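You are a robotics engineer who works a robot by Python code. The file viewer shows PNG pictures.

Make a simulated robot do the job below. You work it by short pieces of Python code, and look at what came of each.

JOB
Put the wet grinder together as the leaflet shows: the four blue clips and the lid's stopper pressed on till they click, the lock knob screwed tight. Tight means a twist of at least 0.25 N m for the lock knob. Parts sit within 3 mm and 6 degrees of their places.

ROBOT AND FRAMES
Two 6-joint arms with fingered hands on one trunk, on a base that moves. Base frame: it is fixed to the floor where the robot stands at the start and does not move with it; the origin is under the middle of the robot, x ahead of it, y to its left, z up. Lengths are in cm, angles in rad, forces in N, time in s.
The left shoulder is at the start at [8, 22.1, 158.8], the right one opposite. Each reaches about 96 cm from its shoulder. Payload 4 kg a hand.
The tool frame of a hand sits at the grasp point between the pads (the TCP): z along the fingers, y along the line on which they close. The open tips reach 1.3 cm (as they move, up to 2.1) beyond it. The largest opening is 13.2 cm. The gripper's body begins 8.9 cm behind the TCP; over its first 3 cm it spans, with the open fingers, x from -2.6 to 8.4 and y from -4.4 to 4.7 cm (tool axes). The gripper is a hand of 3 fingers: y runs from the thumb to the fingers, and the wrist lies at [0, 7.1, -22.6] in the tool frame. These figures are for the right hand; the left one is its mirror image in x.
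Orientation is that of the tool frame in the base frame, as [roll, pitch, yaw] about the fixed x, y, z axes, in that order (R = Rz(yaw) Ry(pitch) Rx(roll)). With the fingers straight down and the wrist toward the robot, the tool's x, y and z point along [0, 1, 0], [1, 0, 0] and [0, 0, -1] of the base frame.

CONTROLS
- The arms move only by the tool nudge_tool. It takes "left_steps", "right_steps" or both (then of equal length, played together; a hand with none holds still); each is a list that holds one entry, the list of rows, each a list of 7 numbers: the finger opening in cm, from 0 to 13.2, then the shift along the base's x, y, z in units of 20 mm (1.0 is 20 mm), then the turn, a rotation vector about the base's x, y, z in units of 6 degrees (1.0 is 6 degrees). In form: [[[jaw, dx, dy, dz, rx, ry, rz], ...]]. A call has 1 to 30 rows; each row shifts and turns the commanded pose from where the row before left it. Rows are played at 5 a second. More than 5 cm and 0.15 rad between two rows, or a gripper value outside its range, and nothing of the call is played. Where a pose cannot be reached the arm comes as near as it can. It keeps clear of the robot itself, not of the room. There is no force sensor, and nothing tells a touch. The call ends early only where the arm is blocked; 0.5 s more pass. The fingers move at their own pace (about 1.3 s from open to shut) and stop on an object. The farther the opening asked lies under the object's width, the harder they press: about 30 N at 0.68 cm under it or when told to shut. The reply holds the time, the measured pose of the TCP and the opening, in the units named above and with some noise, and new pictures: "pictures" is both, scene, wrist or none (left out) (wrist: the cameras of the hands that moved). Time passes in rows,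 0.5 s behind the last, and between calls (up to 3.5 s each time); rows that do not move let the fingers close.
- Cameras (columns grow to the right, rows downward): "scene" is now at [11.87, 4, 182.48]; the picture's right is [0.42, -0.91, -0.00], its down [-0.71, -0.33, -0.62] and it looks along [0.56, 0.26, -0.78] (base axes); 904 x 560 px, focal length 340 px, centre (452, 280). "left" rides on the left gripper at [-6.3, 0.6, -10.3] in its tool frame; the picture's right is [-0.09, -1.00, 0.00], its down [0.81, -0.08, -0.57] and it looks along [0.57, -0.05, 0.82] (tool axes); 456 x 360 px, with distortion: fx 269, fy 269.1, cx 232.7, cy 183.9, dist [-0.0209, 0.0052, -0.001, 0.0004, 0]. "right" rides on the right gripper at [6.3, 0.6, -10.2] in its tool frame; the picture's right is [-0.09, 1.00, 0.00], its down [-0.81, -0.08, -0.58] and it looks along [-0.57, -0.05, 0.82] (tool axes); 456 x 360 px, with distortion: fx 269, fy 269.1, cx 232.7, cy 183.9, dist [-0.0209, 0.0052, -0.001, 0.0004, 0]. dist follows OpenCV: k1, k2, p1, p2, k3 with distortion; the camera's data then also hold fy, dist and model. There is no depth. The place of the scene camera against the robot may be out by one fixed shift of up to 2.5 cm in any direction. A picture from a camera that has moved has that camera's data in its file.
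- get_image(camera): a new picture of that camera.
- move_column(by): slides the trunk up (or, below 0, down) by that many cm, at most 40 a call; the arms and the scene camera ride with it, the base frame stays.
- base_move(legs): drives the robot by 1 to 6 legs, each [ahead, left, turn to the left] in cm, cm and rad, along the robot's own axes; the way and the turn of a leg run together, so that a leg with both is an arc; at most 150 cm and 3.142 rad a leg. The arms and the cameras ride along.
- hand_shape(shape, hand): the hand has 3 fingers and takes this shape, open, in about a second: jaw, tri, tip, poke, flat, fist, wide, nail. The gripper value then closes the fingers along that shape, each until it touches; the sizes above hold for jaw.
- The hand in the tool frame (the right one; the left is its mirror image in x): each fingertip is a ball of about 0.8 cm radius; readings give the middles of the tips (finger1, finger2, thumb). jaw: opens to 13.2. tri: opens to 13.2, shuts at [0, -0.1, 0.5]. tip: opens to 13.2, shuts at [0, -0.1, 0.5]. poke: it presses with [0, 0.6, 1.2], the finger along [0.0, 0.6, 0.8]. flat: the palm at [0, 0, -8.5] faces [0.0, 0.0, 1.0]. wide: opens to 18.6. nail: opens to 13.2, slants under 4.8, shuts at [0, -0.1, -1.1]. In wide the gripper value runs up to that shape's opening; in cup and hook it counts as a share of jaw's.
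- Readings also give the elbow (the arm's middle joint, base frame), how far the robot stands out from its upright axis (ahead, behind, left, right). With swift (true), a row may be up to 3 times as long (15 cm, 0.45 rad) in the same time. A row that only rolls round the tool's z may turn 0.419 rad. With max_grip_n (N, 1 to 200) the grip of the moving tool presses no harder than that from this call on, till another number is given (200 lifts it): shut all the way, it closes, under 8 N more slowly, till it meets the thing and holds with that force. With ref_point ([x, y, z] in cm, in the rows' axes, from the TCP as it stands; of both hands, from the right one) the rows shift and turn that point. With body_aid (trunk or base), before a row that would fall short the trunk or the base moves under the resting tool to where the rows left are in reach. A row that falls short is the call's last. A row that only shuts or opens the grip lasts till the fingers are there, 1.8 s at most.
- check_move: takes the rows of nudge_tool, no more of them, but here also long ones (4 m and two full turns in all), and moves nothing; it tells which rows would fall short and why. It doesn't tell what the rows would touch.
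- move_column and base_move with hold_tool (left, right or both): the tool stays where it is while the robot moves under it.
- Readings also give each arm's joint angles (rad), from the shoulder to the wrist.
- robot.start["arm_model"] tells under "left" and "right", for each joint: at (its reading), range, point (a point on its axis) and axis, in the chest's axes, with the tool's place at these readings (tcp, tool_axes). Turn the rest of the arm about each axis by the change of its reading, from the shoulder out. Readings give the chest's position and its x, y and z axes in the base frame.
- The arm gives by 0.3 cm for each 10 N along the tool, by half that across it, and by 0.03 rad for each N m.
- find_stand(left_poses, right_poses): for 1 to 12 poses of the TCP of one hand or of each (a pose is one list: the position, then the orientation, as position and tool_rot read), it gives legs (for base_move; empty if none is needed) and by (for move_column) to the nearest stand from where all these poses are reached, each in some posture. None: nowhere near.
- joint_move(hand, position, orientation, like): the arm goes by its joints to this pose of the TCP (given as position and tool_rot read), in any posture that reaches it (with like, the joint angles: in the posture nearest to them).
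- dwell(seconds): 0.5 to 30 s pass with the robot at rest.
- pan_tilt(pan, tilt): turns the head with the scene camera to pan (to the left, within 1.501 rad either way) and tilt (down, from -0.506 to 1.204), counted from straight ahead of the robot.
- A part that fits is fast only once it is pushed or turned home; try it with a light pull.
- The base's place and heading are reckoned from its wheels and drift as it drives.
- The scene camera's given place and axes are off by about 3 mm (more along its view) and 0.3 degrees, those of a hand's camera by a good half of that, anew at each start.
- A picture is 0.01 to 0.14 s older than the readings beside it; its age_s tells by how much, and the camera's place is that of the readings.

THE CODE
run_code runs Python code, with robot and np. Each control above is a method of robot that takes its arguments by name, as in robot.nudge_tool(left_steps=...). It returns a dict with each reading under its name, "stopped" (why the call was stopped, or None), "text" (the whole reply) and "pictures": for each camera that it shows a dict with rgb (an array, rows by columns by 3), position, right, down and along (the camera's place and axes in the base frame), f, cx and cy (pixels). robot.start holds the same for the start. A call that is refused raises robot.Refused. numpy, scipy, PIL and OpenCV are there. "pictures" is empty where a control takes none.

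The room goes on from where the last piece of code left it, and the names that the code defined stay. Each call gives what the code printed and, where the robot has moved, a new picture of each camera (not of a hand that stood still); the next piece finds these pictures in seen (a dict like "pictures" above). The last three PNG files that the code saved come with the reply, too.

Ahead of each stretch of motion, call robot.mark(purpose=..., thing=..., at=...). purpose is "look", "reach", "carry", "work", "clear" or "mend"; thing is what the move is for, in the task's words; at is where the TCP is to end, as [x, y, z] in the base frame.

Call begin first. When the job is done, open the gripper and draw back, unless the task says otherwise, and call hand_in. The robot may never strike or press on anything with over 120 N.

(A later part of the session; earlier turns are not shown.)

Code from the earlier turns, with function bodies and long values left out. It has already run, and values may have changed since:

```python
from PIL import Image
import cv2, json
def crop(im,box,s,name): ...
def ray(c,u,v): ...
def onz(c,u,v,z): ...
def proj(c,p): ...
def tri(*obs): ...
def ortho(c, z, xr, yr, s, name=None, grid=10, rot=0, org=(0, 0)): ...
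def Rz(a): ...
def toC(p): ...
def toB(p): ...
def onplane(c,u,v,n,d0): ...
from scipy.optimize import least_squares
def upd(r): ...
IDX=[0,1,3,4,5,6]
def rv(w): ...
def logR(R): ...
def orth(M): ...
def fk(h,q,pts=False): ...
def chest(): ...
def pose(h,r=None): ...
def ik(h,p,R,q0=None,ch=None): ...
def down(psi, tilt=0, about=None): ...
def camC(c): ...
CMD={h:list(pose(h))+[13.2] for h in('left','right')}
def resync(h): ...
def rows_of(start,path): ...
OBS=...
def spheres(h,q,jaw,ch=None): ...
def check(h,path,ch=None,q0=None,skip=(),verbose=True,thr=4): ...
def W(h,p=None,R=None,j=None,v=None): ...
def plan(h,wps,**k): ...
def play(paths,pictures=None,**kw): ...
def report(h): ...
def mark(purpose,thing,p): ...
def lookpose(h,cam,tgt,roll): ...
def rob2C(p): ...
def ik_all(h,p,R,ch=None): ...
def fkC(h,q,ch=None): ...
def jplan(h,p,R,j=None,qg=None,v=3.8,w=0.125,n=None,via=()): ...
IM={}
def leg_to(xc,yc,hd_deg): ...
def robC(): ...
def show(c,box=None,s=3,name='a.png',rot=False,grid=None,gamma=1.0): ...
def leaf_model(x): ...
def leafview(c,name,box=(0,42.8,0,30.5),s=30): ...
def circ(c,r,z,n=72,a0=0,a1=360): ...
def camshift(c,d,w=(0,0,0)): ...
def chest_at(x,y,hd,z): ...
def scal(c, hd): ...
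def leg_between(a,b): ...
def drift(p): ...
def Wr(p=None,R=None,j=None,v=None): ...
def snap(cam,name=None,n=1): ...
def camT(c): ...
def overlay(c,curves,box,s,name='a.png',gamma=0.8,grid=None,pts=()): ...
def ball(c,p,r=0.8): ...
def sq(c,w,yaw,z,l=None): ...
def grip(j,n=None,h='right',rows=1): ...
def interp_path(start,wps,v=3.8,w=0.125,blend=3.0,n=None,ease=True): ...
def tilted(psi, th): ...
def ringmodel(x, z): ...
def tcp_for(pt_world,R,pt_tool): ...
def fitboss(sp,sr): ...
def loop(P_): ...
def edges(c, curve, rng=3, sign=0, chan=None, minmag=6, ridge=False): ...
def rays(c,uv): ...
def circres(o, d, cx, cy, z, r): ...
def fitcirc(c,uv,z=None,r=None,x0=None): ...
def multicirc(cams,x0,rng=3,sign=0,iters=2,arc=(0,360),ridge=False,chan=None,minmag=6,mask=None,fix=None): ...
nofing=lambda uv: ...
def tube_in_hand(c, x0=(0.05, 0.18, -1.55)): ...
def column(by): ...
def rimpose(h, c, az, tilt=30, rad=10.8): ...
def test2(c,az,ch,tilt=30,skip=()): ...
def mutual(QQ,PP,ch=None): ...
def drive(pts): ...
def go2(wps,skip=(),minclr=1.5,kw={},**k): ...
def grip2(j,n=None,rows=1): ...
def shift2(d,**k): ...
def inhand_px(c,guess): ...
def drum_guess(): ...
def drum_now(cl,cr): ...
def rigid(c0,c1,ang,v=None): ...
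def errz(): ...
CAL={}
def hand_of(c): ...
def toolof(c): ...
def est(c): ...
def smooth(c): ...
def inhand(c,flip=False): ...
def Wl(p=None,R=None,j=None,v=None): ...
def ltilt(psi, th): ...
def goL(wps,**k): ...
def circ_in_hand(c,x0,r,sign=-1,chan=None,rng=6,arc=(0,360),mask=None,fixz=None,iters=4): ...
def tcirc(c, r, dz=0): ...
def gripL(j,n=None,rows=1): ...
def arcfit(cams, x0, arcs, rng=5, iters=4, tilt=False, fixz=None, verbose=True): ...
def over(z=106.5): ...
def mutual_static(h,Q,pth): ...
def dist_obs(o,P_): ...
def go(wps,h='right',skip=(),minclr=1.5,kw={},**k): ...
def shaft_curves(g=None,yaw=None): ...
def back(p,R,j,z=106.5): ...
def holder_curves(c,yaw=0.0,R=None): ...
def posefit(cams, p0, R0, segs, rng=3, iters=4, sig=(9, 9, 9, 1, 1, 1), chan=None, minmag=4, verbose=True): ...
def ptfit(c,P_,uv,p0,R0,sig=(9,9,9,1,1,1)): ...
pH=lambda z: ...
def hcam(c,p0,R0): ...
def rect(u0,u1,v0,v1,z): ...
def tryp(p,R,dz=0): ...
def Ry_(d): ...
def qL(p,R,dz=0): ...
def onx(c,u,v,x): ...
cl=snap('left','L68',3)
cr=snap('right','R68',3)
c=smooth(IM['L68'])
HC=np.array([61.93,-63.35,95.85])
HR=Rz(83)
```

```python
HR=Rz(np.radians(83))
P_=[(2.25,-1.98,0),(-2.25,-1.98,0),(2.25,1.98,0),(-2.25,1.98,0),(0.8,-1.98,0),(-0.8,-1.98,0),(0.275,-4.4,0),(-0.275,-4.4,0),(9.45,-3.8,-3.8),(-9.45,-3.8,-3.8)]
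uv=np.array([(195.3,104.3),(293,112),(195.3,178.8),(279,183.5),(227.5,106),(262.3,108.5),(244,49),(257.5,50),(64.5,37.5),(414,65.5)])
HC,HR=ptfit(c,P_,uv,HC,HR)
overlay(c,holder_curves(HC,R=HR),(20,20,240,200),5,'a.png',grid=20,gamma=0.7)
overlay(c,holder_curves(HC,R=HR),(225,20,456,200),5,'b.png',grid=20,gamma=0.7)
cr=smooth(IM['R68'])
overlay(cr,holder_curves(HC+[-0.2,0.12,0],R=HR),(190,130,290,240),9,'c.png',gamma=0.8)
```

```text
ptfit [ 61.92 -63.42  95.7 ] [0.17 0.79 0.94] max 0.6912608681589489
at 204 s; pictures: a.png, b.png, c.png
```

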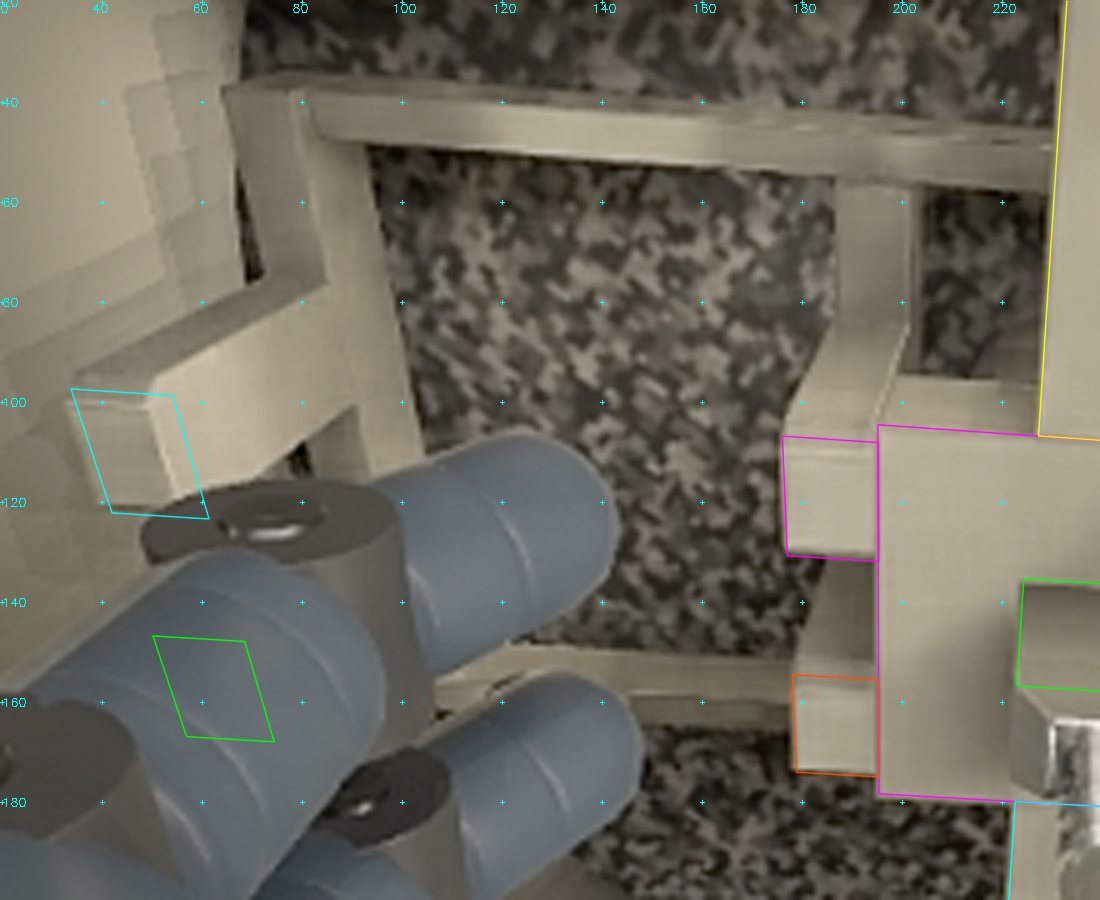

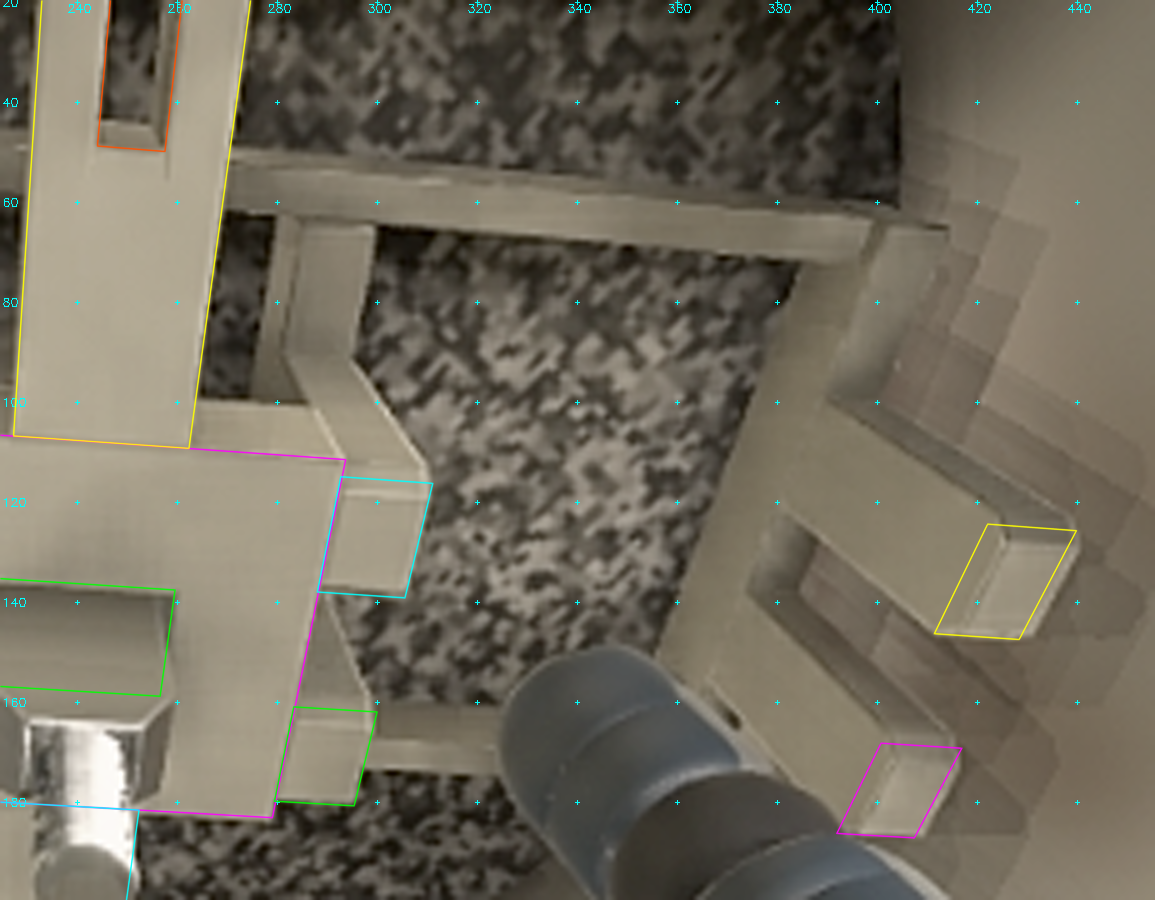

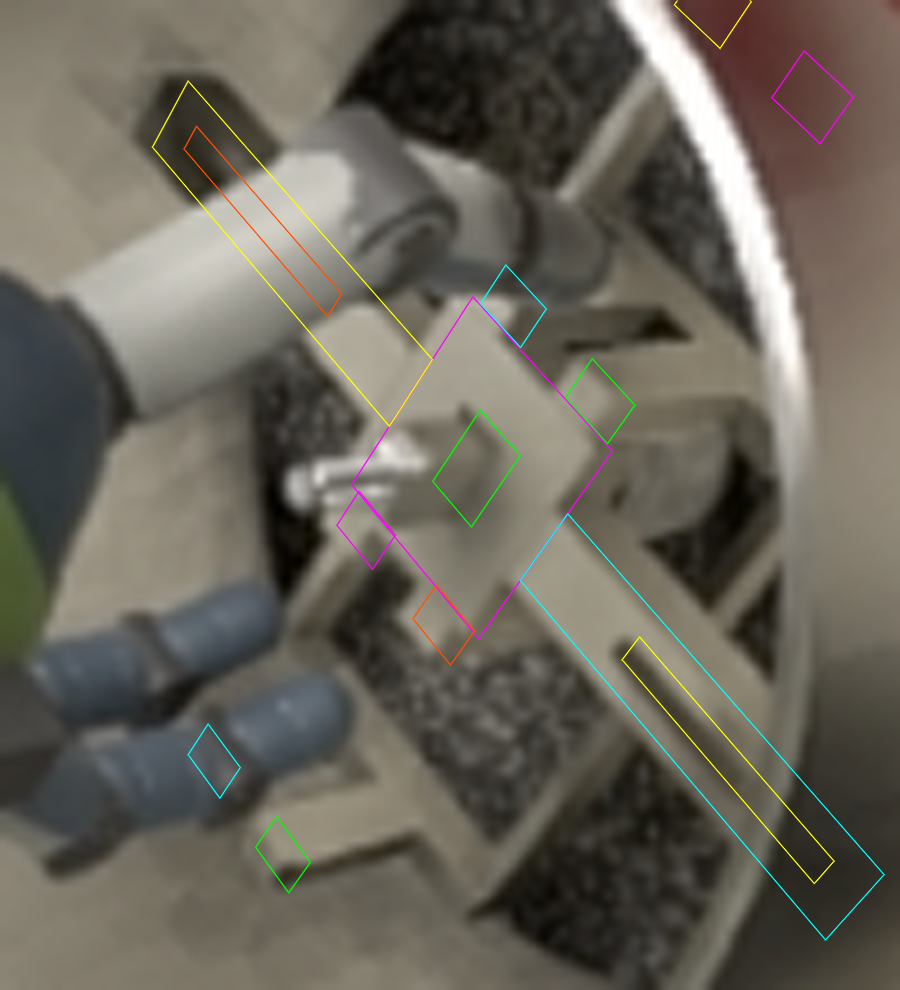

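```python
OBS['stoneA']=('box',(61.7,3.4,82),(67.5,10.1,88)); OBS['stoneB']=('box',(61.8,11,82),(67.6,17.6,88))
OBS['clips']=('box',(55.5,4,82),(58.9,18.5,85.1)); OBS['wipers']=('box',(53,-6.5,82),(58.7,-1,88.8))
SB=np.array([64.75,14.3,85.1]); SA=np.array([64.6,6.75,85.1])
RsB=Ry_(-10)@ltilt(-1,12)
pB=tcp_for(SB,RsB,(0,0,0.45)); print(pB)
hovB=pB-RsB[:,2]*5.5
c=CMD['left'][0]
wl=[Wl((c[0],c[1],104.5),None,None,3.0),Wl((61,-46,107),ltilt(75,-4),7.0),Wl((58,-14,106),Ry_(-20)@ltilt(40,-3),7.0),Wl((61,10,97),Ry_(-22)@ltilt(4,10),7.0),Wl(hovB,Ry_(-15)@ltilt(-1,12),7.0)]
pth=plan('left',wl);Q,e,w=check('left',pth)
print(Q[::3][:,IDX])
pr,Rr=CMD['right'][0],CMD['right'][1]
cam=pr+Rr@CAL['right'][0]; print(cam)
def reaim(h,dcam,tgt):
    p,R=CMD[h][0],CMD[h][1];ct,cr_=CAL[h];cam=p+R@ct+np.array(dcam,float);a=R@cr_[:,2];d=np.array(tgt)-cam;d/=np.linalg.norm(d)
    ax=np.cross(a,d);Rn=rv(ax/np.linalg.norm(ax)*np.arcsin(np.linalg.norm(ax)))@R
    return cam-Rn@ct,Rn
pn,Rn=reaim('right',(1.5,-5,0),(61.7,-63.3,96)); print(pn,Rn)
check('right',plan('right',[Wr(pn,Rn)]))
def rows_check(h,pth):
    r=robot.check_move(**{h+'_steps':[rows_of(CMD[h],pth)]});print(r['text'][:600])
rows_check('left',pth[::2]+[pth[-1]])
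```

```text
[64.67 14.21 85.53]
left rows 27 ikerr 6.14@18 margins [0.85 0.97 0.33 2.17 0.   0.75] maxdq 0.21 qend [ 1.01  0.26  1.4  -0.36 -1.99 -0.42] {'shaft': (2.7, 'tip', 3), 'gdrum': (1.8, 'tip', 4), 'cup': (0.1, 'tip', 14), 'stoneA': (3.1, 'tip', 26), 'stoneB': (1.6, 'tip', 26), 'clips': (3.4, 'tip', 26)}
[[-0.23  0.69  0.91  0.57 -1.16  2.16]
 [-0.21  0.65  1.16  0.54 -1.35  2.25]
 [-0.09  0.46  1.55  0.6  -1.6   2.16]
 [ 0.08  0.28  1.85  0.66 -1.84  1.94]
 [ 0.29  0.1   2.07  0.68 -2.01  1.57]
 [ 0.54 -0.12  2.23  0.57 -2.01  1.03]
 [ 0.77 -0.17  2.17  0.28 -2.01  0.42]
 [ 0.96 -0.05  1.95 -0.08 -2.01 -0.15]
 [ 1.02  0.19  1.56 -0.32 -2.01 -0.42]]
[ 41.63 -81.26 128.55]
[ 48.68 -80.56 119.52] [[ 0.35 -0.6   0.72]
 [-0.87 -0.5   0.  ]
 [ 0.36 -0.62 -0.69]]
right rows 2 ikerr 0.00@1 margins [1.61 1.46 0.73 1.62 0.69 1.18] maxdq 0.09 qend [ 0.26  0.38  1.74  1.25 -1.32  1.82] {}
left hand would fall short: row 7, 8, 9, 10, 11, 12, 13, 14, 15 (row 7: joint 5 at its end (1 is at the shoulder); short by 3.0 cm and 0.07 rad; another posture of the arm reaches the last pose; with body_aid the robot looks for a place from which the rows are in reach)
left fingertips at the last pose, as now bent (base frame): [[35.0, 60.4, 91.5], [33.2, 61.9, 92.0], [27.7, 53.8, 89.3]]
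at 204 s; pictures: scene
```

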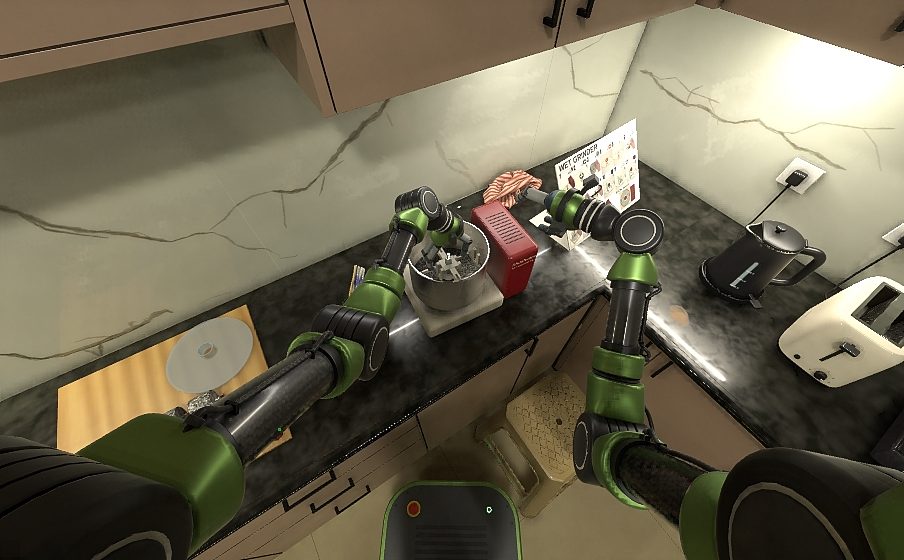

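```python
def qnear(h,p,R,qref,ch=None):
    c=[q for q in ik_all(h,p,R,ch) if q[5]<0 and abs(q[4])<1.8]
    return min(c,key=lambda q:np.abs(q-qref).sum()) if c else None
def blend(p0,R0,mids,p1,R1,j,h='left',m=12,ch=None,bulge=0.0,prof=None):
    # dense waypoints from (p0,R0) through the places mids to (p1,R1); the wrist joints run evenly between the two ends
    qa=qnear(h,p0,R0,np.zeros(7),ch);qb=qnear(h,p1,R1,np.zeros(7),ch);assert qa is not None and qb is not None,'ends'
    P_=np.array([p0]+list(mids)+[p1],float);s=np.r_[0,np.cumsum(np.linalg.norm(np.diff(P_,axis=0),axis=1))];s/=s[-1]
    ts=np.unique(np.r_[np.linspace(0,1,m+1),s]);out=[];q=qa.copy()
    cp,cR=ch or chest()
    for t in ts[1:-1]:
        p=np.array([np.interp(t,s,P_[:,k]) for k in range(3)]);tt=t if prof is None else prof(t)
        wq=qa[4:]+(qb[4:]-qa[4:])*tt;wq[1]+=bulge*np.sin(np.pi*t)
        def full(x): return np.r_[x[0],x[1],0,x[2],wq]
        x=least_squares(lambda x:cp+cR@fk(h,full(x))[0]-p,q[[0,1,3]]).x;q=full(x)
        out.append((p,cR@fk(h,q)[1],j))
    return out+[(np.array(p1,float),R1,j)]
def tilts(pth): return np.round([np.degrees(np.arccos(-R[2,2])) for p,R,j in pth[::3]])
c=CMD['left'][0]
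top=np.array([c[0],c[1],105.0]);RB1=Ry_(-18)@ltilt(-1,12)
wl=[Wl(top,None,None,3.0)]+blend(top,CMD['left'][1],[(63,-50,107.5),(65,-20,107.5),(65,5,99)],hovB,RB1,7.0,bulge=-0.25)
pth=plan('left',wl);Q,e,w=check('left',pth)
print(Q[::3][:,IDX]);print(tilts(pth))
rows_check('left',pth[::2]+[pth[-1]])
```

```text
left rows 28 ikerr 0.00@14 margins [0.85 1.1  0.4  2.3  0.03 0.75] maxdq 0.16 qend [ 1.02  0.23  1.45 -0.34 -1.95 -0.42] {'shaft': (2.9, 'tip', 1), 'gdrum': (2.4, 'tip', 5), 'cup': (0.6, 'tip', 15), 'stoneA': (2.4, 'tip', 25), 'stoneB': (1.4, 'tip', 27), 'clips': (3.2, 'tip', 27)}
[[-0.23  0.69  0.91  0.57 -1.16  2.16]
 [-0.22  0.67  1.12  0.54 -1.33  2.25]
 [-0.19  0.44  1.57  0.44 -1.48  2.  ]
 [-0.1   0.24  1.88  0.33 -1.65  1.65]
 [ 0.04  0.08  2.07  0.21 -1.8   1.27]
 [ 0.24 -0.02  2.17  0.08 -1.89  0.89]
 [ 0.48 -0.05  2.13 -0.04 -1.96  0.51]
 [ 0.73 -0.01  1.99 -0.16 -1.98  0.14]
 [ 0.94  0.12  1.69 -0.28 -1.97 -0.24]
 [ 1.02  0.23  1.45 -0.34 -1.95 -0.42]]
[ 0.  0. 18. 32. 42. 48. 46. 42. 31. 22.]
every row is in reach
left fingertips at the last pose, as now bent (base frame): [[35.0, 60.4, 91.8], [33.2, 61.8, 92.3], [27.8, 53.9, 89.1]]
at 204 s; pictures: scene
```

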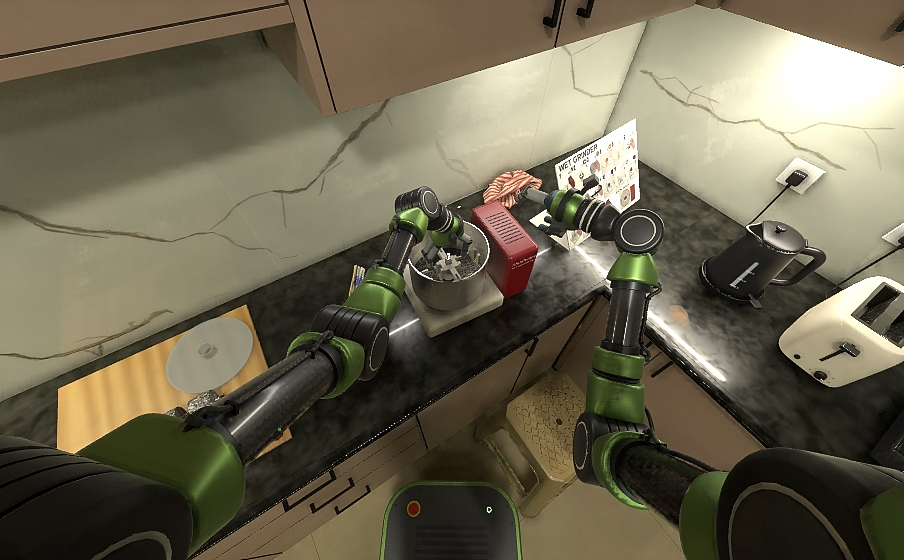

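```python
RB1=Ry_(-21)@ltilt(-1,12); hovB=pB+np.array([-0.6,-0.9,5.0])
for pw in (1,1.6,2.2):
  for b in (-0.1,-0.25):
    wl=[Wl(top,None,None,3.0)]+blend(top,CMD['left'][1],[(63,-51,108),(64.5,-21,108),(65.5,6,98)],hovB,RB1,7.0,bulge=b,prof=lambda t:t**pw)
    pth=plan('left',wl);print(pw,b);Q,e,w=check('left',pth);print(tilts(pth))
```

```text
1 -0.1
left rows 29 ikerr 0.00@25 margins [0.84 1.01 0.34 2.3  0.1  0.75] maxdq 0.16 qend [ 1.03  0.21  1.46 -0.31 -1.9  -0.41] {'shaft': (2.9, 'tip', 1), 'gdrum': (2.7, 'tip', 5), 'cup': (1.2, 'tip', 15), 'stoneA': (1.9, 'tip', 26), 'stoneB': (0.8, 'tip', 28), 'clips': (2.9, 'tip', 28)}
[ 0.  0. 18. 34. 46. 53. 53. 49. 39. 26.]
1 -0.25
left rows 28 ikerr 0.00@12 margins [0.84 1.08 0.37 2.3  0.07 0.75] maxdq 0.16 qend [ 1.03  0.21  1.46 -0.31 -1.9  -0.41] {'shaft': (2.9, 'tip', 1), 'gdrum': (2.7, 'tip', 5), 'cup': (0.9, 'tip', 15), 'stoneA': (1.9, 'tip', 25), 'stoneB': (0.8, 'tip', 27), 'clips': (2.9, 'tip', 27)}
[ 0.  0. 18. 33. 43. 49. 47. 43. 33. 24.]
1.6 -0.1
left rows 29 ikerr 0.00@28 margins [0.84 1.02 0.35 2.3  0.11 0.75] maxdq 0.20 qend [ 1.03  0.21  1.46 -0.31 -1.9  -0.41] {'shaft': (2.9, 'tip', 2), 'gdrum': (2.5, 'tip', 5), 'cup': (1.4, 'tip', 15), 'stoneA': (1.9, 'tip', 25), 'stoneB': (0.8, 'tip', 27), 'clips': (2.9, 'tip', 28)}
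[ 0.  0. 15. 26. 37. 46. 50. 48. 37. 25.]
1.6 -0.25
left rows 28 ikerr 0.00@27 margins [0.84 1.09 0.38 2.3  0.1  0.75] maxdq 0.19 qend [ 1.03  0.21  1.46 -0.31 -1.9  -0.41] {'shaft': (2.9, 'tip', 2), 'gdrum': (2.6, 'tip', 4), 'cup': (1.7, 'tip', 14), 'stoneA': (1.9, 'tip', 25), 'stoneB': (0.8, 'tip', 27), 'clips': (2.9, 'tip', 27)}
[ 0.  0. 13. 23. 34. 43. 46. 44. 32. 24.]
2.2 -0.1
left rows 31 ikerr 0.00@30 margins [0.84 1.04 0.35 2.3  0.11 0.73] maxdq 0.20 qend [ 1.03  0.21  1.46 -0.31 -1.9  -0.41] {'shaft': (2.9, 'tip', 2), 'gdrum': (2.5, 'tip', 5), 'cup': (2.1, 'tip', 15), 'stoneA': (1.6, 'tip', 27), 'stoneB': (0.8, 'tip', 29), 'clips': (2.9, 'tip', 30)}
[ 0.  0. 13. 20. 28. 38. 46. 48. 44. 31. 24.]
2.2 -0.25
left rows 30 ikerr 0.00@29 margins [0.84 1.1  0.39 2.3  0.1  0.73] maxdq 0.18 qend [ 1.03  0.21  1.46 -0.31 -1.9  -0.41] {'shaft': (2.9, 'tip', 2), 'gdrum': (2.6, 'tip', 5), 'cup': (2.0, 'tip', 15), 'stoneA': (1.7, 'tip', 26), 'stoneB': (0.8, 'tip', 28), 'clips': (2.9, 'tip', 29)}
[ 0.  0. 10. 16. 25. 35. 42. 45. 39. 27.]
at 204 s; pictures: none, as the robot has not moved
```

```python
hovB=pB+np.array([-1.3,-0.9,5.3])
wl=[Wl(top,None,None,3.0)]+blend(top,CMD['left'][1],[(63,-51,108.5),(64.5,-21,108.5),(65,6,98.5)],hovB,RB1,7.0,bulge=-0.25,prof=lambda t:t**2)
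mark('reach','roller stone',pB)
r=go2({'left':wl,'right':[Wr(pn,Rn)]},minclr=1.0)
cl=snap('left','L69',3); cr=snap('right','R69',3)
show(cl,None,2.4,'a.png',gamma=0.9,grid=40); show(cr,(130,90,330,280),5,'b.png',gamma=0.9)
```

```text
left rows 29 ikerr 0.00@28 margins [0.83 1.09 0.37 2.3  0.09 0.74] maxdq 0.20 qend [ 1.04  0.2   1.5  -0.32 -1.91 -0.42] {'shaft': (2.9, 'tip', 2), 'gdrum': (2.7, 'tip', 4), 'cup': (2.5, 'tip', 15), 'stoneA': (2.3, 'tip', 25), 'stoneB': (1.6, 'tip', 28), 'clips': (3.0, 'tip', 28)}
right rows 29 ikerr 0.00@14 margins [1.61 1.39 0.65 1.62 0.69 1.18] maxdq 0.01 qend [ 0.26  0.38  1.74  1.25 -1.32  1.82] {}
mutual (np.float64(12.4), 'palm', 'tip', 3)
left at [63.72 13.2  90.93] err [ 0.34 -0.1   0.1 ] rot [ 0.13  0.22 -0.24] jaw 6.95 t 211.0
right at [ 48.71 -80.52 119.24] err [ 0.03  0.03 -0.28] rot [-0.24 -0.13  0.08] jaw 6.91 t 211.0
at 211 s; pictures: scene, right, left, a.png, b.png
```

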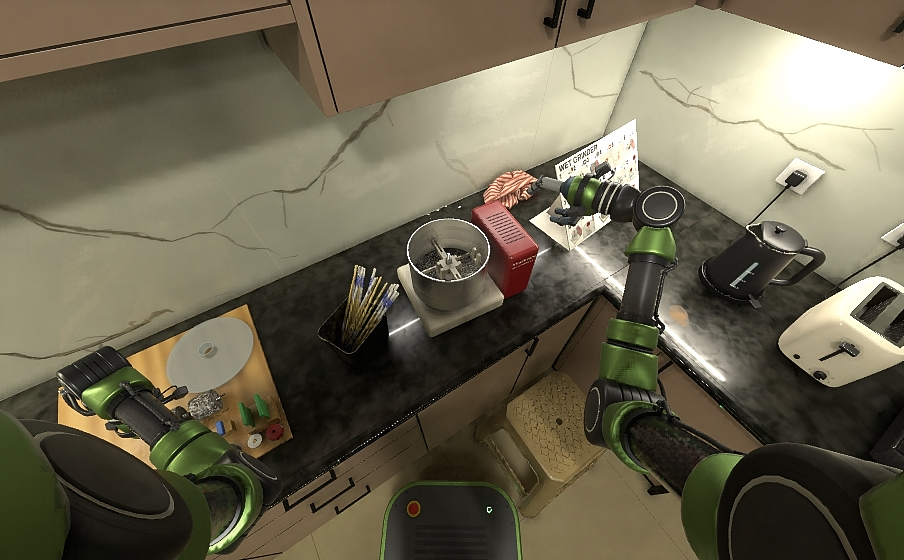

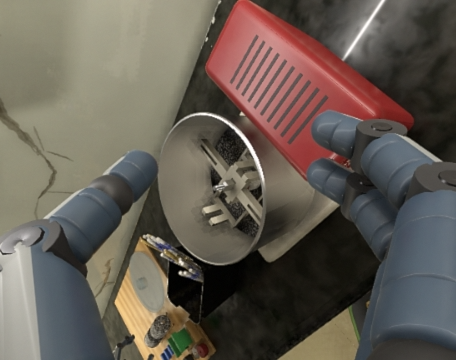

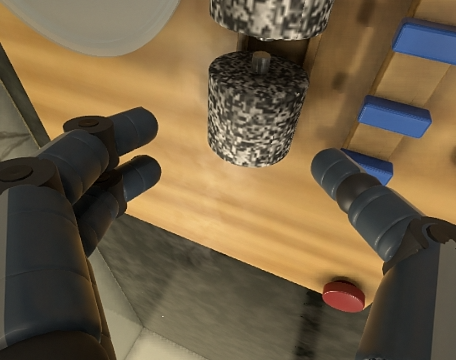

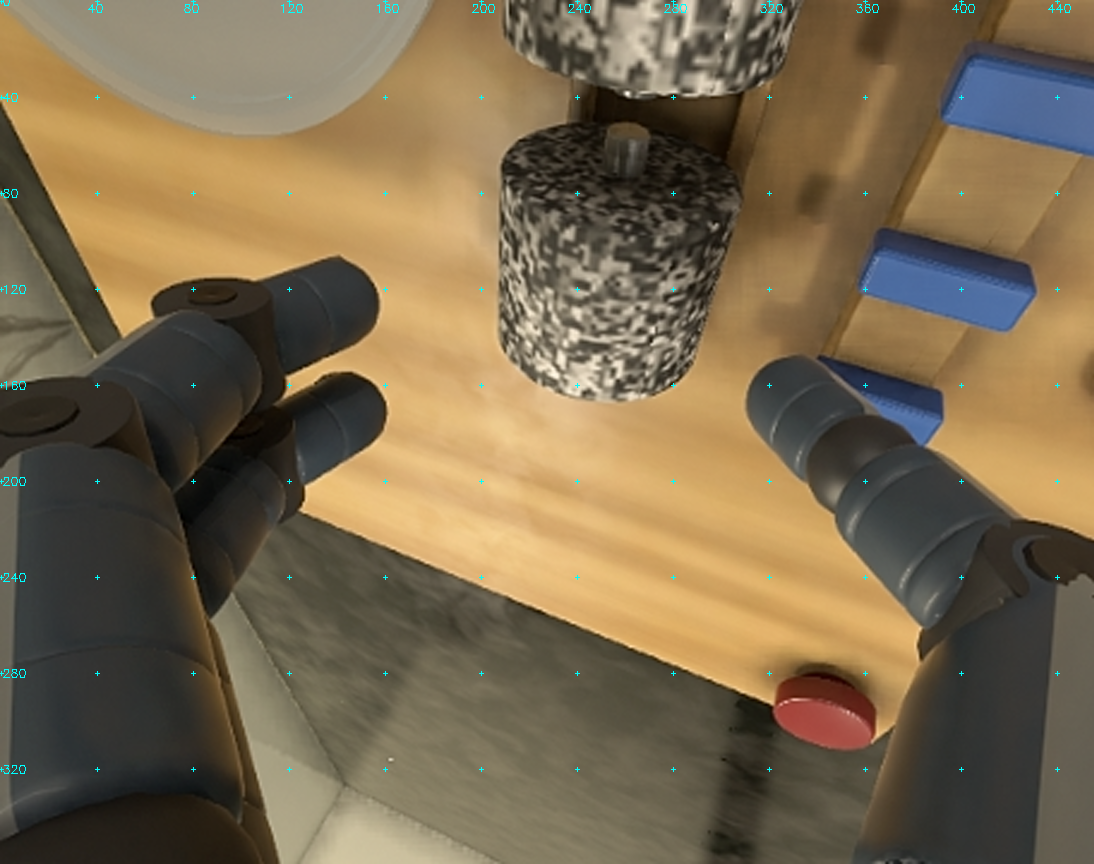

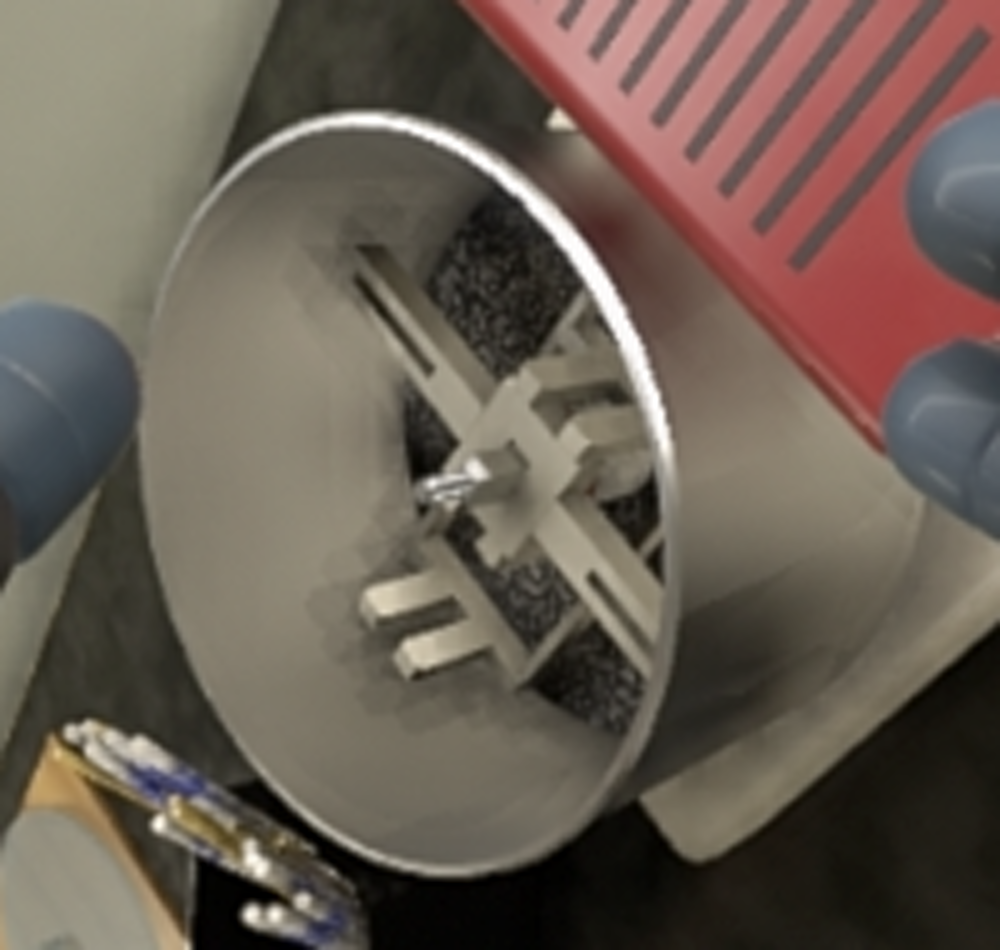

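```python
def axes_of(a):
    a=np.array(a,float);a/=np.linalg.norm(a);e1=np.cross(a,[0,0,1.]);
    if np.linalg.norm(e1)<0.3: e1=np.cross(a,[0,1.,0])
    e1/=np.linalg.norm(e1);return a,e1,np.cross(e1,a)
def ring(c0,a,r,n=72):
    a,e1,e2=axes_of(a);t=np.linspace(0,2*np.pi,n+1)[:,None];return np.array(c0)+r*(np.cos(t)*e1+np.sin(t)*e2)
def tangents(cam,c0,a,r,s0,s1):
    a,e1,e2=axes_of(a);d=cam['position']-c0;d=d-a*(d@a);D=np.linalg.norm(d);d/=D;n=np.cross(a,d);al=np.arccos(r/D)
    return [np.array([c0+a*s+r*(np.cos(al)*d+sg*np.sin(al)*n) for s in np.linspace(s0,s1,14)]) for sg in(1,-1)]
SD=dict(r=2.85,h=2.5,ra=0.55,ha=3.3)
def stone_curves(cam,c0,a,D=None):
    D=D or SD;a=np.array(a,float)/np.linalg.norm(a);c0=np.array(c0,float)
    s=np.sign((cam['position']-c0)@a)
    return [ring(c0+a*D['h'],a,D['r']),ring(c0-a*D['h'],a,D['r'])]+tangents(cam,c0,a,D['r'],-D['h'],D['h'])+[ring(c0+s*a*D['ha'],a,D['ra']),ring(c0+s*a*D['h'],a,D['ra'])]
c=smooth(IM['L69'])
aB=np.array([np.sin(np.radians(1)),np.cos(np.radians(1)),0])
overlay(c,stone_curves(c,SB,aB)+stone_curves(c,SA,aB),(190,0,345,180),6,'a.png',grid=10,gamma=0.8)
show(c,(190,0,345,180),6,'b.png',gamma=0.7)
```

```text
at 211 s; pictures: a.png, b.png
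```

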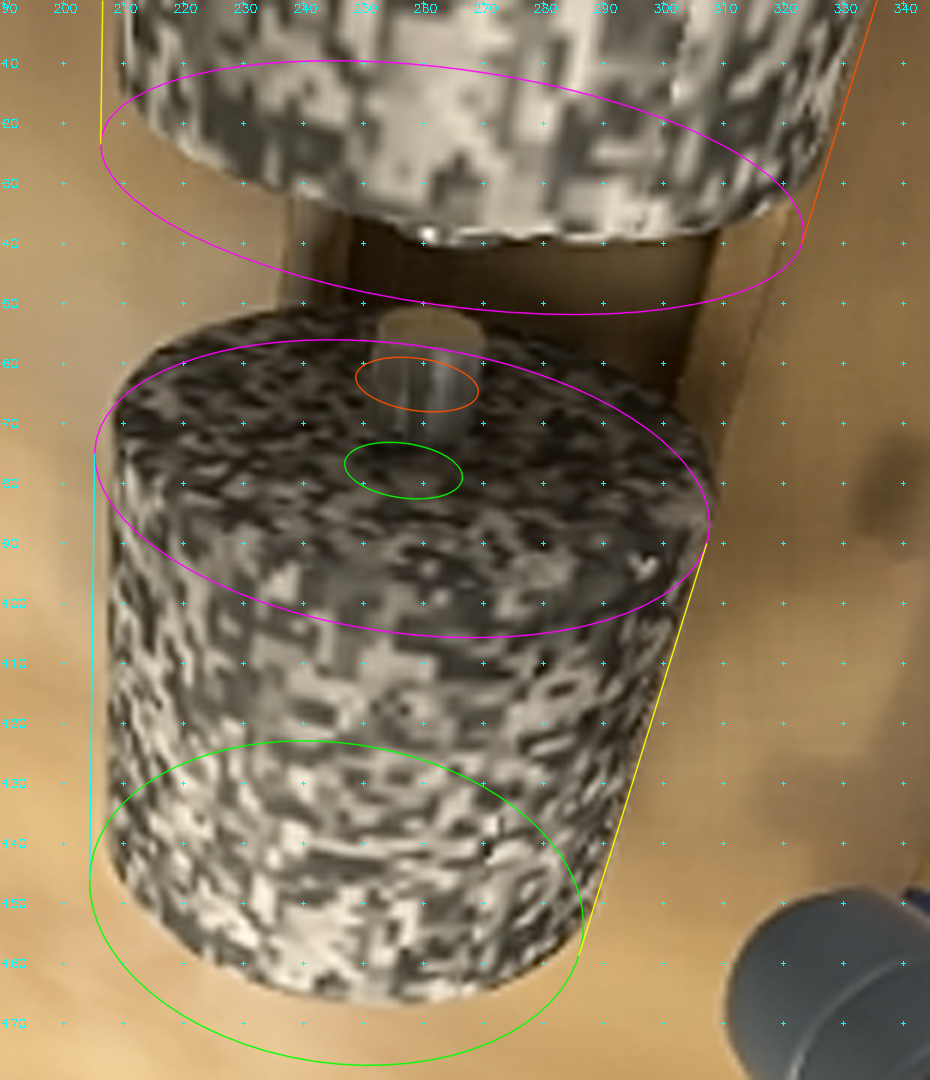

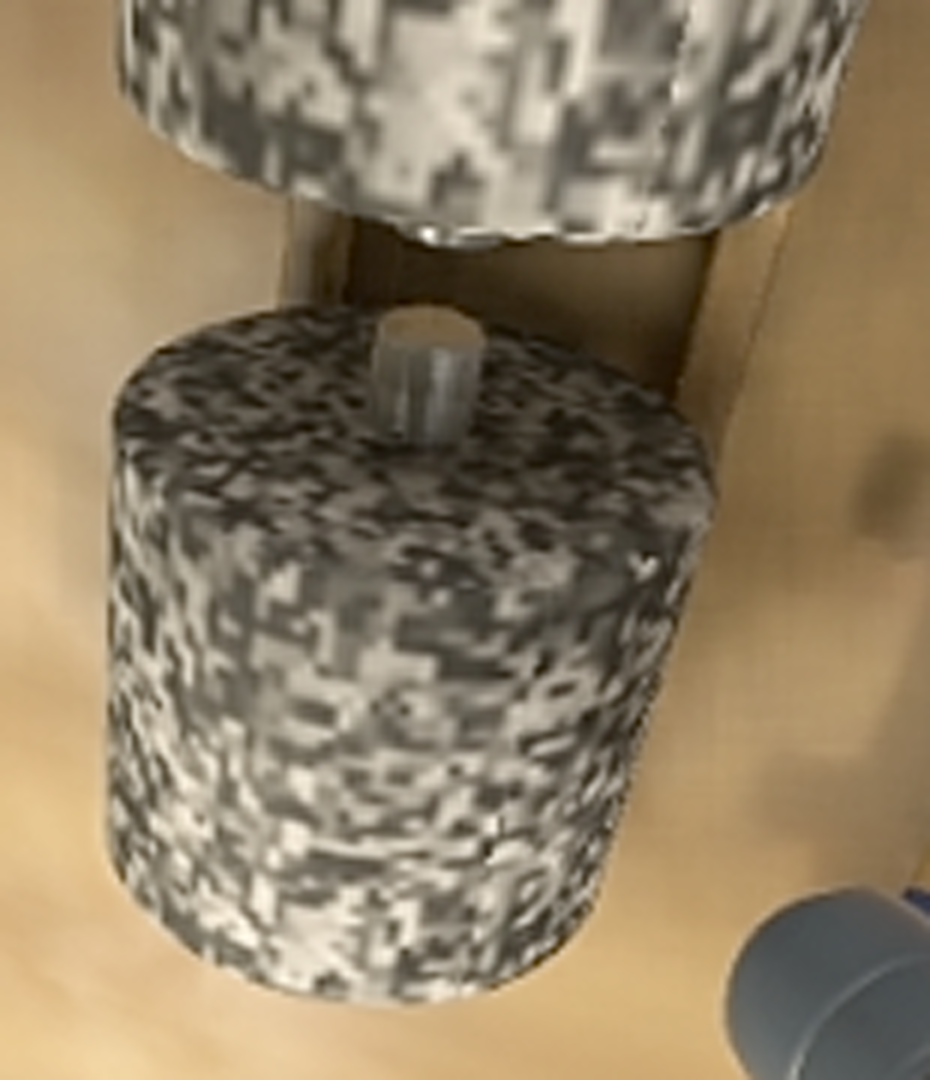

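```python
from scipy.spatial import ConvexHull
def hull_sd(uv,pts):
    H=ConvexHull(uv);return (pts@H.equations[:,:2].T+H.equations[:,2]).max(1)
def chroma(c):
    im=c['rgb'].astype(np.float32);im=cv2.GaussianBlur(im,(0,0),0.6);return (im[...,0]-im[...,2])/(im[...,0]+im[...,2]+20)
from scipy.ndimage import map_coordinates
def outline_pts(c,uvh,img,thr,rng=12,step=3):
    # walk outward across the hull's border, take the last place where img rises over thr
    H=ConvexHull(uvh);V=uvh[H.vertices];V=np.r_[V,V[:1]];s=np.r_[0,np.cumsum(np.linalg.norm(np.diff(V,axis=0),axis=1))]
    t=np.arange(0,s[-1],step);Pp=np.c_[np.interp(t,s,V[:,0]),np.interp(t,s,V[:,1])]
    T=np.roll(Pp,-1,0)-np.roll(Pp,1,0);T/=np.linalg.norm(T,axis=1)[:,None];N=np.c_[T[:,1],-T[:,0]]
    if ((Pp-Pp.mean(0))*N).sum()<0:N=-N
    d=np.arange(-rng,rng+.01,.25);out=[]
    for p,n in zip(Pp,N):
        q=p+d[:,None]*n
        if q.min()<1 or q[:,0].max()>img.shape[1]-2 or q[:,1].max()>img.shape[0]-2: continue
        v=map_coordinates(img,[q[:,1],q[:,0]],order=1)
        if v[-6:].min()<thr*1.15 or v[:6].mean()>thr: continue
        k=np.where(v<thr)[0].max();out.append(q[k]+(q[k+1]-q[k])*(thr-v[k])/(v[k+1]-v[k]))
    return np.array(out)
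def cyl_uv(c,c0,a,r,h): return proj(c,np.r_[ring(c0+a*h,a,r,120),ring(c0-a*h,a,r,120)])
ims=[]
for k in ['L58','L59','L60','L69']:
    ims.append(np.clip(chroma(IM[k])*600,0,255).astype(np.uint8))
Image.fromarray(np.vstack([np.hstack(ims[:2]),np.hstack(ims[2:])])).save('a.png')
print([np.round(chroma(IM['L69'])[y,x],2) for x,y in [(200,100),(215,100),(250,130),(250,175),(305,130),(250,65),(290,48)]])
```

```text
[np.float32(0.25), np.float32(0.15), np.float32(0.13), np.float32(0.3), np.float32(0.33), np.float32(0.14), np.float32(0.36)]
at 211 s; pictures: a.png
```

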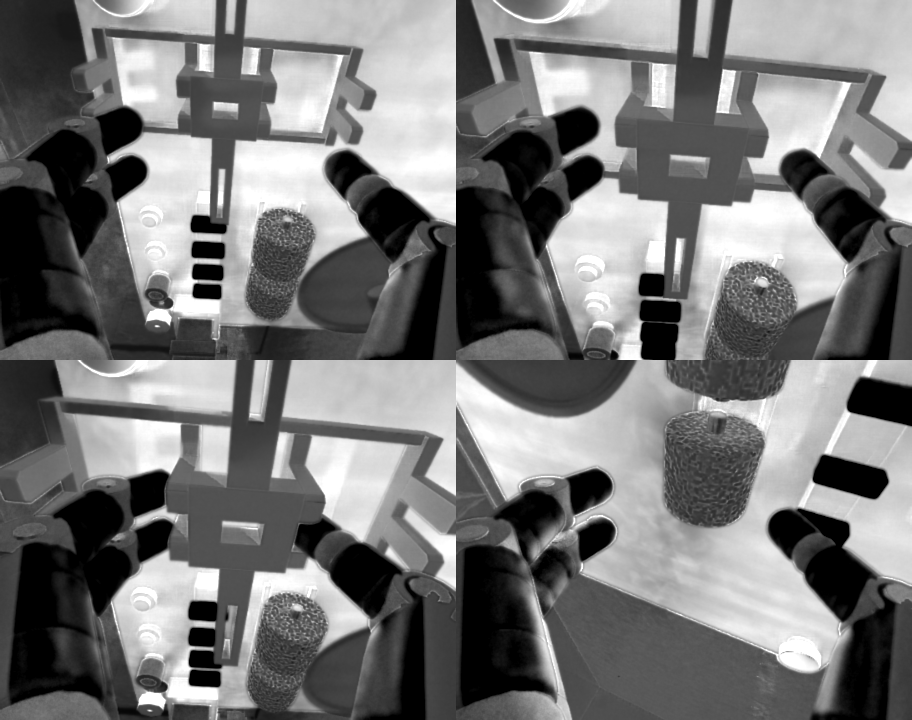

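```python
def rb(c):
    im=cv2.GaussianBlur(c['rgb'].astype(np.float32),(0,0),0.5);return im[...,0]-im[...,2]
def adir(yaw,pit): return np.array([-np.sin(yaw)*np.cos(pit),np.cos(yaw)*np.cos(pit),np.sin(pit)])
def fit_stones(keys,x0,free,thr=0.225):
    # x: A(3),B(3),yaw,r,h
    x=np.array(x0,float);cams=[smooth(IM[k]) for k in keys]
    for it,rng in enumerate((12,5,3)):
        data=[]
        for c in cams:
            for i in(0,1):
                uv=cyl_uv(c,x[3*i:3*i+3],adir(x[6],0),x[7],x[8])
                pts=outline_pts(c,uv,chroma(c),thr,rng,2)
                if len(pts):
                    o=cyl_uv(c,x[3-3*i:6-3*i],adir(x[6],0),x[7],x[8]);pts=pts[hull_sd(o,pts)>3]
                if len(pts): data.append((c,i,pts))
        def f(y):
            z=x.copy();z[free]=y
            return np.concatenate([hull_sd(cyl_uv(c,z[3*i:3*i+3],adir(z[6],0),z[7],z[8]),p) for c,i,p in data])
        s=least_squares(f,x[free],loss='soft_l1',f_scale=0.4);x[free]=s.x
        print(x,np.degrees(x[6]),len(s.fun),np.median(np.abs(s.fun)))
    return x,data
x,data=fit_stones(['L58','L59','L60','L69'],np.r_[SA+[0,-0.3,0],SB+[0,-0.4,0],np.radians(-1),2.8,2.35],list(range(9)))
SD.update(r=x[7],h=x[8]);aB=adir(x[6],0)
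o=[]
for k,box in (('L69',(190,0,345,180)),('L60',(215,180,370,360))):
    c=smooth(IM[k]);o.append(overlay(c,stone_curves(c,x[3:6],aB)+stone_curves(c,x[:3],aB),box,5,None,gamma=0.8))
Image.fromarray(np.hstack(o)).save('a.png')
```

```text
[64.81  6.68 84.22 64.93 14.2  84.44 -0.01  2.88  2.4 ] -0.4047101818668586 474 0.7998627128895635
[64.78  6.63 84.36 64.92 14.2  84.43 -0.01  2.87  2.4 ] -0.6122450798485067 490 0.772021164346171
[64.79  6.65 84.31 64.91 14.19 84.43 -0.01  2.86  2.4 ] -0.5546081283132223 400 0.6259836763703817
at 211 s; pictures: a.png
```

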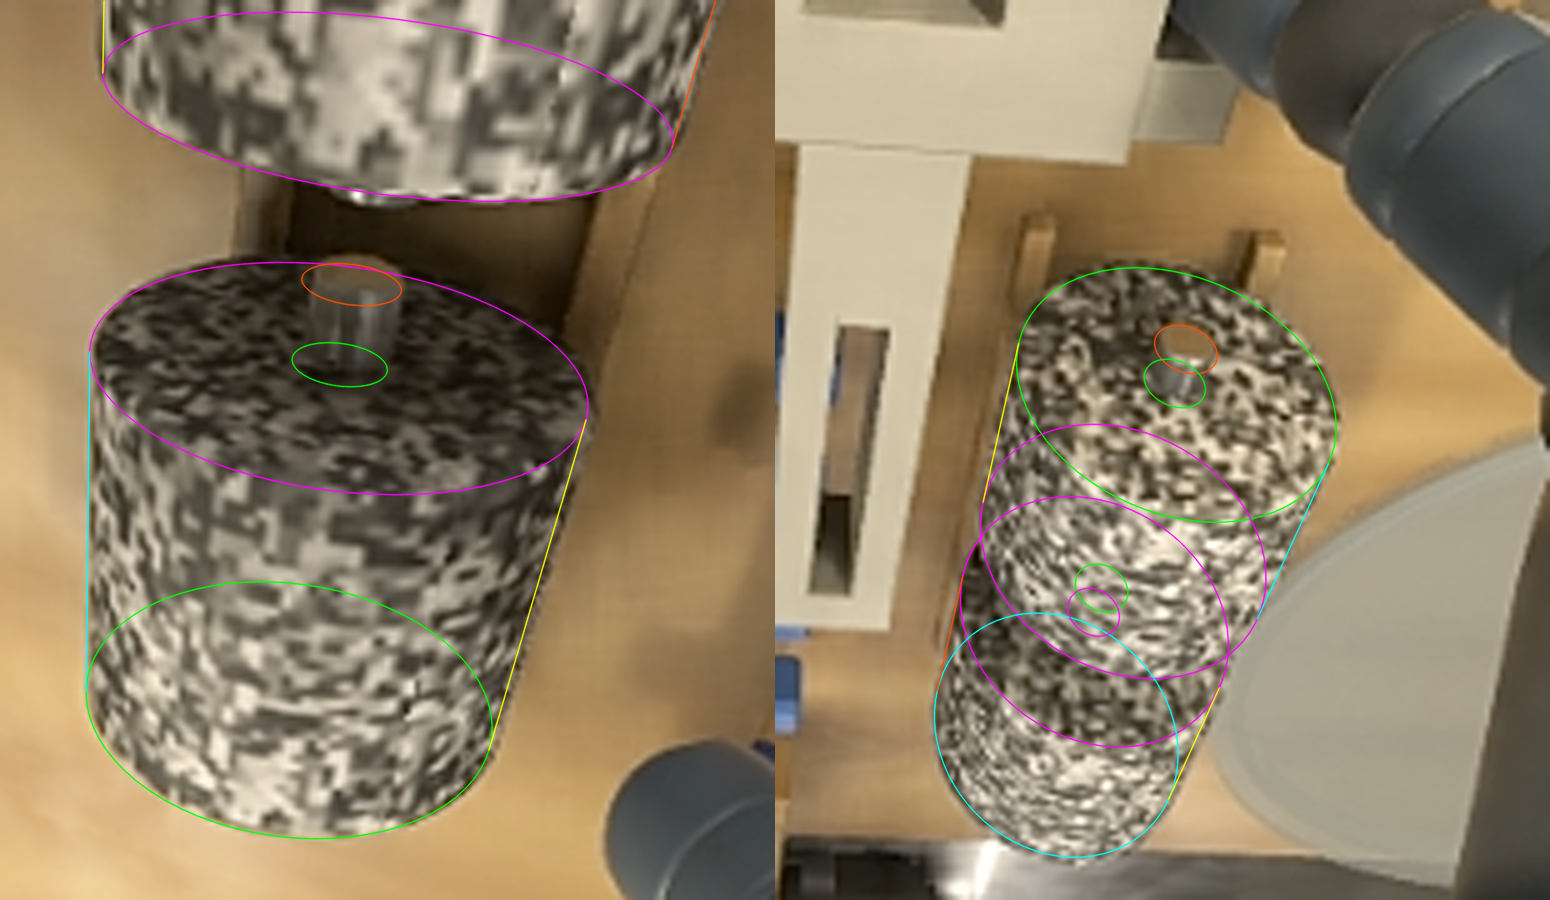

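```python
SA=x[:3].copy();SB=np.array([64.86,14.13,84.45]);SD.update(r=2.9,h=2.4,ra=0.5,ha=3.35)
def boxc(c0,R,hx,hy,z0,z1):
    c0=np.array(c0,float);r=lambda z:np.array([[-hx,-hy,z],[hx,-hy,z],[hx,hy,z],[-hx,hy,z],[-hx,-hy,z]])@R.T+c0
    a,b=r(z0),r(z1);return [b,a]+[np.array([a[i],b[i]]) for i in range(4)]
def box_uv(c,c0,R,hx,hy,z0,z1,ch=0.0):
    P_=[]
    for sx in(1,-1):
        for sy in(1,-1):
            for z,sz in((z0,1),(z1,-1)):
                P_+=[(sx*(hx-ch),sy*(hy-ch),z),(sx*hx,sy*(hy-ch),z+sz*ch),(sx*(hx-ch),sy*hy,z+sz*ch)]
    return proj(c,np.array(P_)@R.T+c0)
keys=['L45','L47','L53','L58','L59','L60','L69']
y=np.array([57.2,5.15,85.0,3.75,np.radians(-0.6),1.65,0.48,1.2])
def clipc(y,i): return y[:3]+i*y[3]*adir(y[4],0)
for rng in (14,7,4,3):
    data=[]
    for k in keys:
        c=smooth(IM[k]);img=chroma(c)+0.5
        for i in range(4):
            if (clipc(y,i)-c['position'])@c['along']<3: continue
            uv=box_uv(c,clipc(y,i),Rz(y[4]),y[5],y[6],-y[7],0,0.07)
            if np.abs(uv-[228,180]).max()>330: continue
            pts=outline_pts(c,uv,img,0.45,rng,2)
            if len(pts)>3: data.append((c,i,pts))
    f=lambda y:np.concatenate([hull_sd(box_uv(c,clipc(y,i),Rz(y[4]),y[5],y[6],-y[7],0,0.07),p) for c,i,p in data])
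    s=least_squares(f,y,loss='soft_l1',f_scale=0.4);y=s.x;print(y,np.degrees(y[4]),len(s.fun),np.median(np.abs(s.fun)))
o=[]
for k,box in (('L69',(320,0,456,200)),('L53',(256,0,456,200))):
    c=smooth(IM[k]);o.append(overlay(c,sum([boxc(clipc(y,i),Rz(y[4]),y[5],y[6],-y[7],0) for i in range(4)],[]),box,4,None,gamma=0.8))
Image.fromarray(np.hstack(o)).save('a.png');CLIPY=y.copy()
```

```text
[57.37  4.95 84.78  3.79 -0.    1.66  0.54  1.24] -0.1930891250921507 1053 0.9261131466296213
[57.4   4.95 84.8   3.79 -0.    1.68  0.52  1.29] -0.1750837449359095 1243 0.7207819277293765
[57.4   4.94 84.79  3.79 -0.    1.68  0.52  1.29] -0.20908652776832168 1219 0.5366806705743556
[57.41  4.93 84.78  3.79 -0.    1.68  0.51  1.3 ] -0.2267611974457216 1034 0.39039604387104987
at 211 s; pictures: a.png
```

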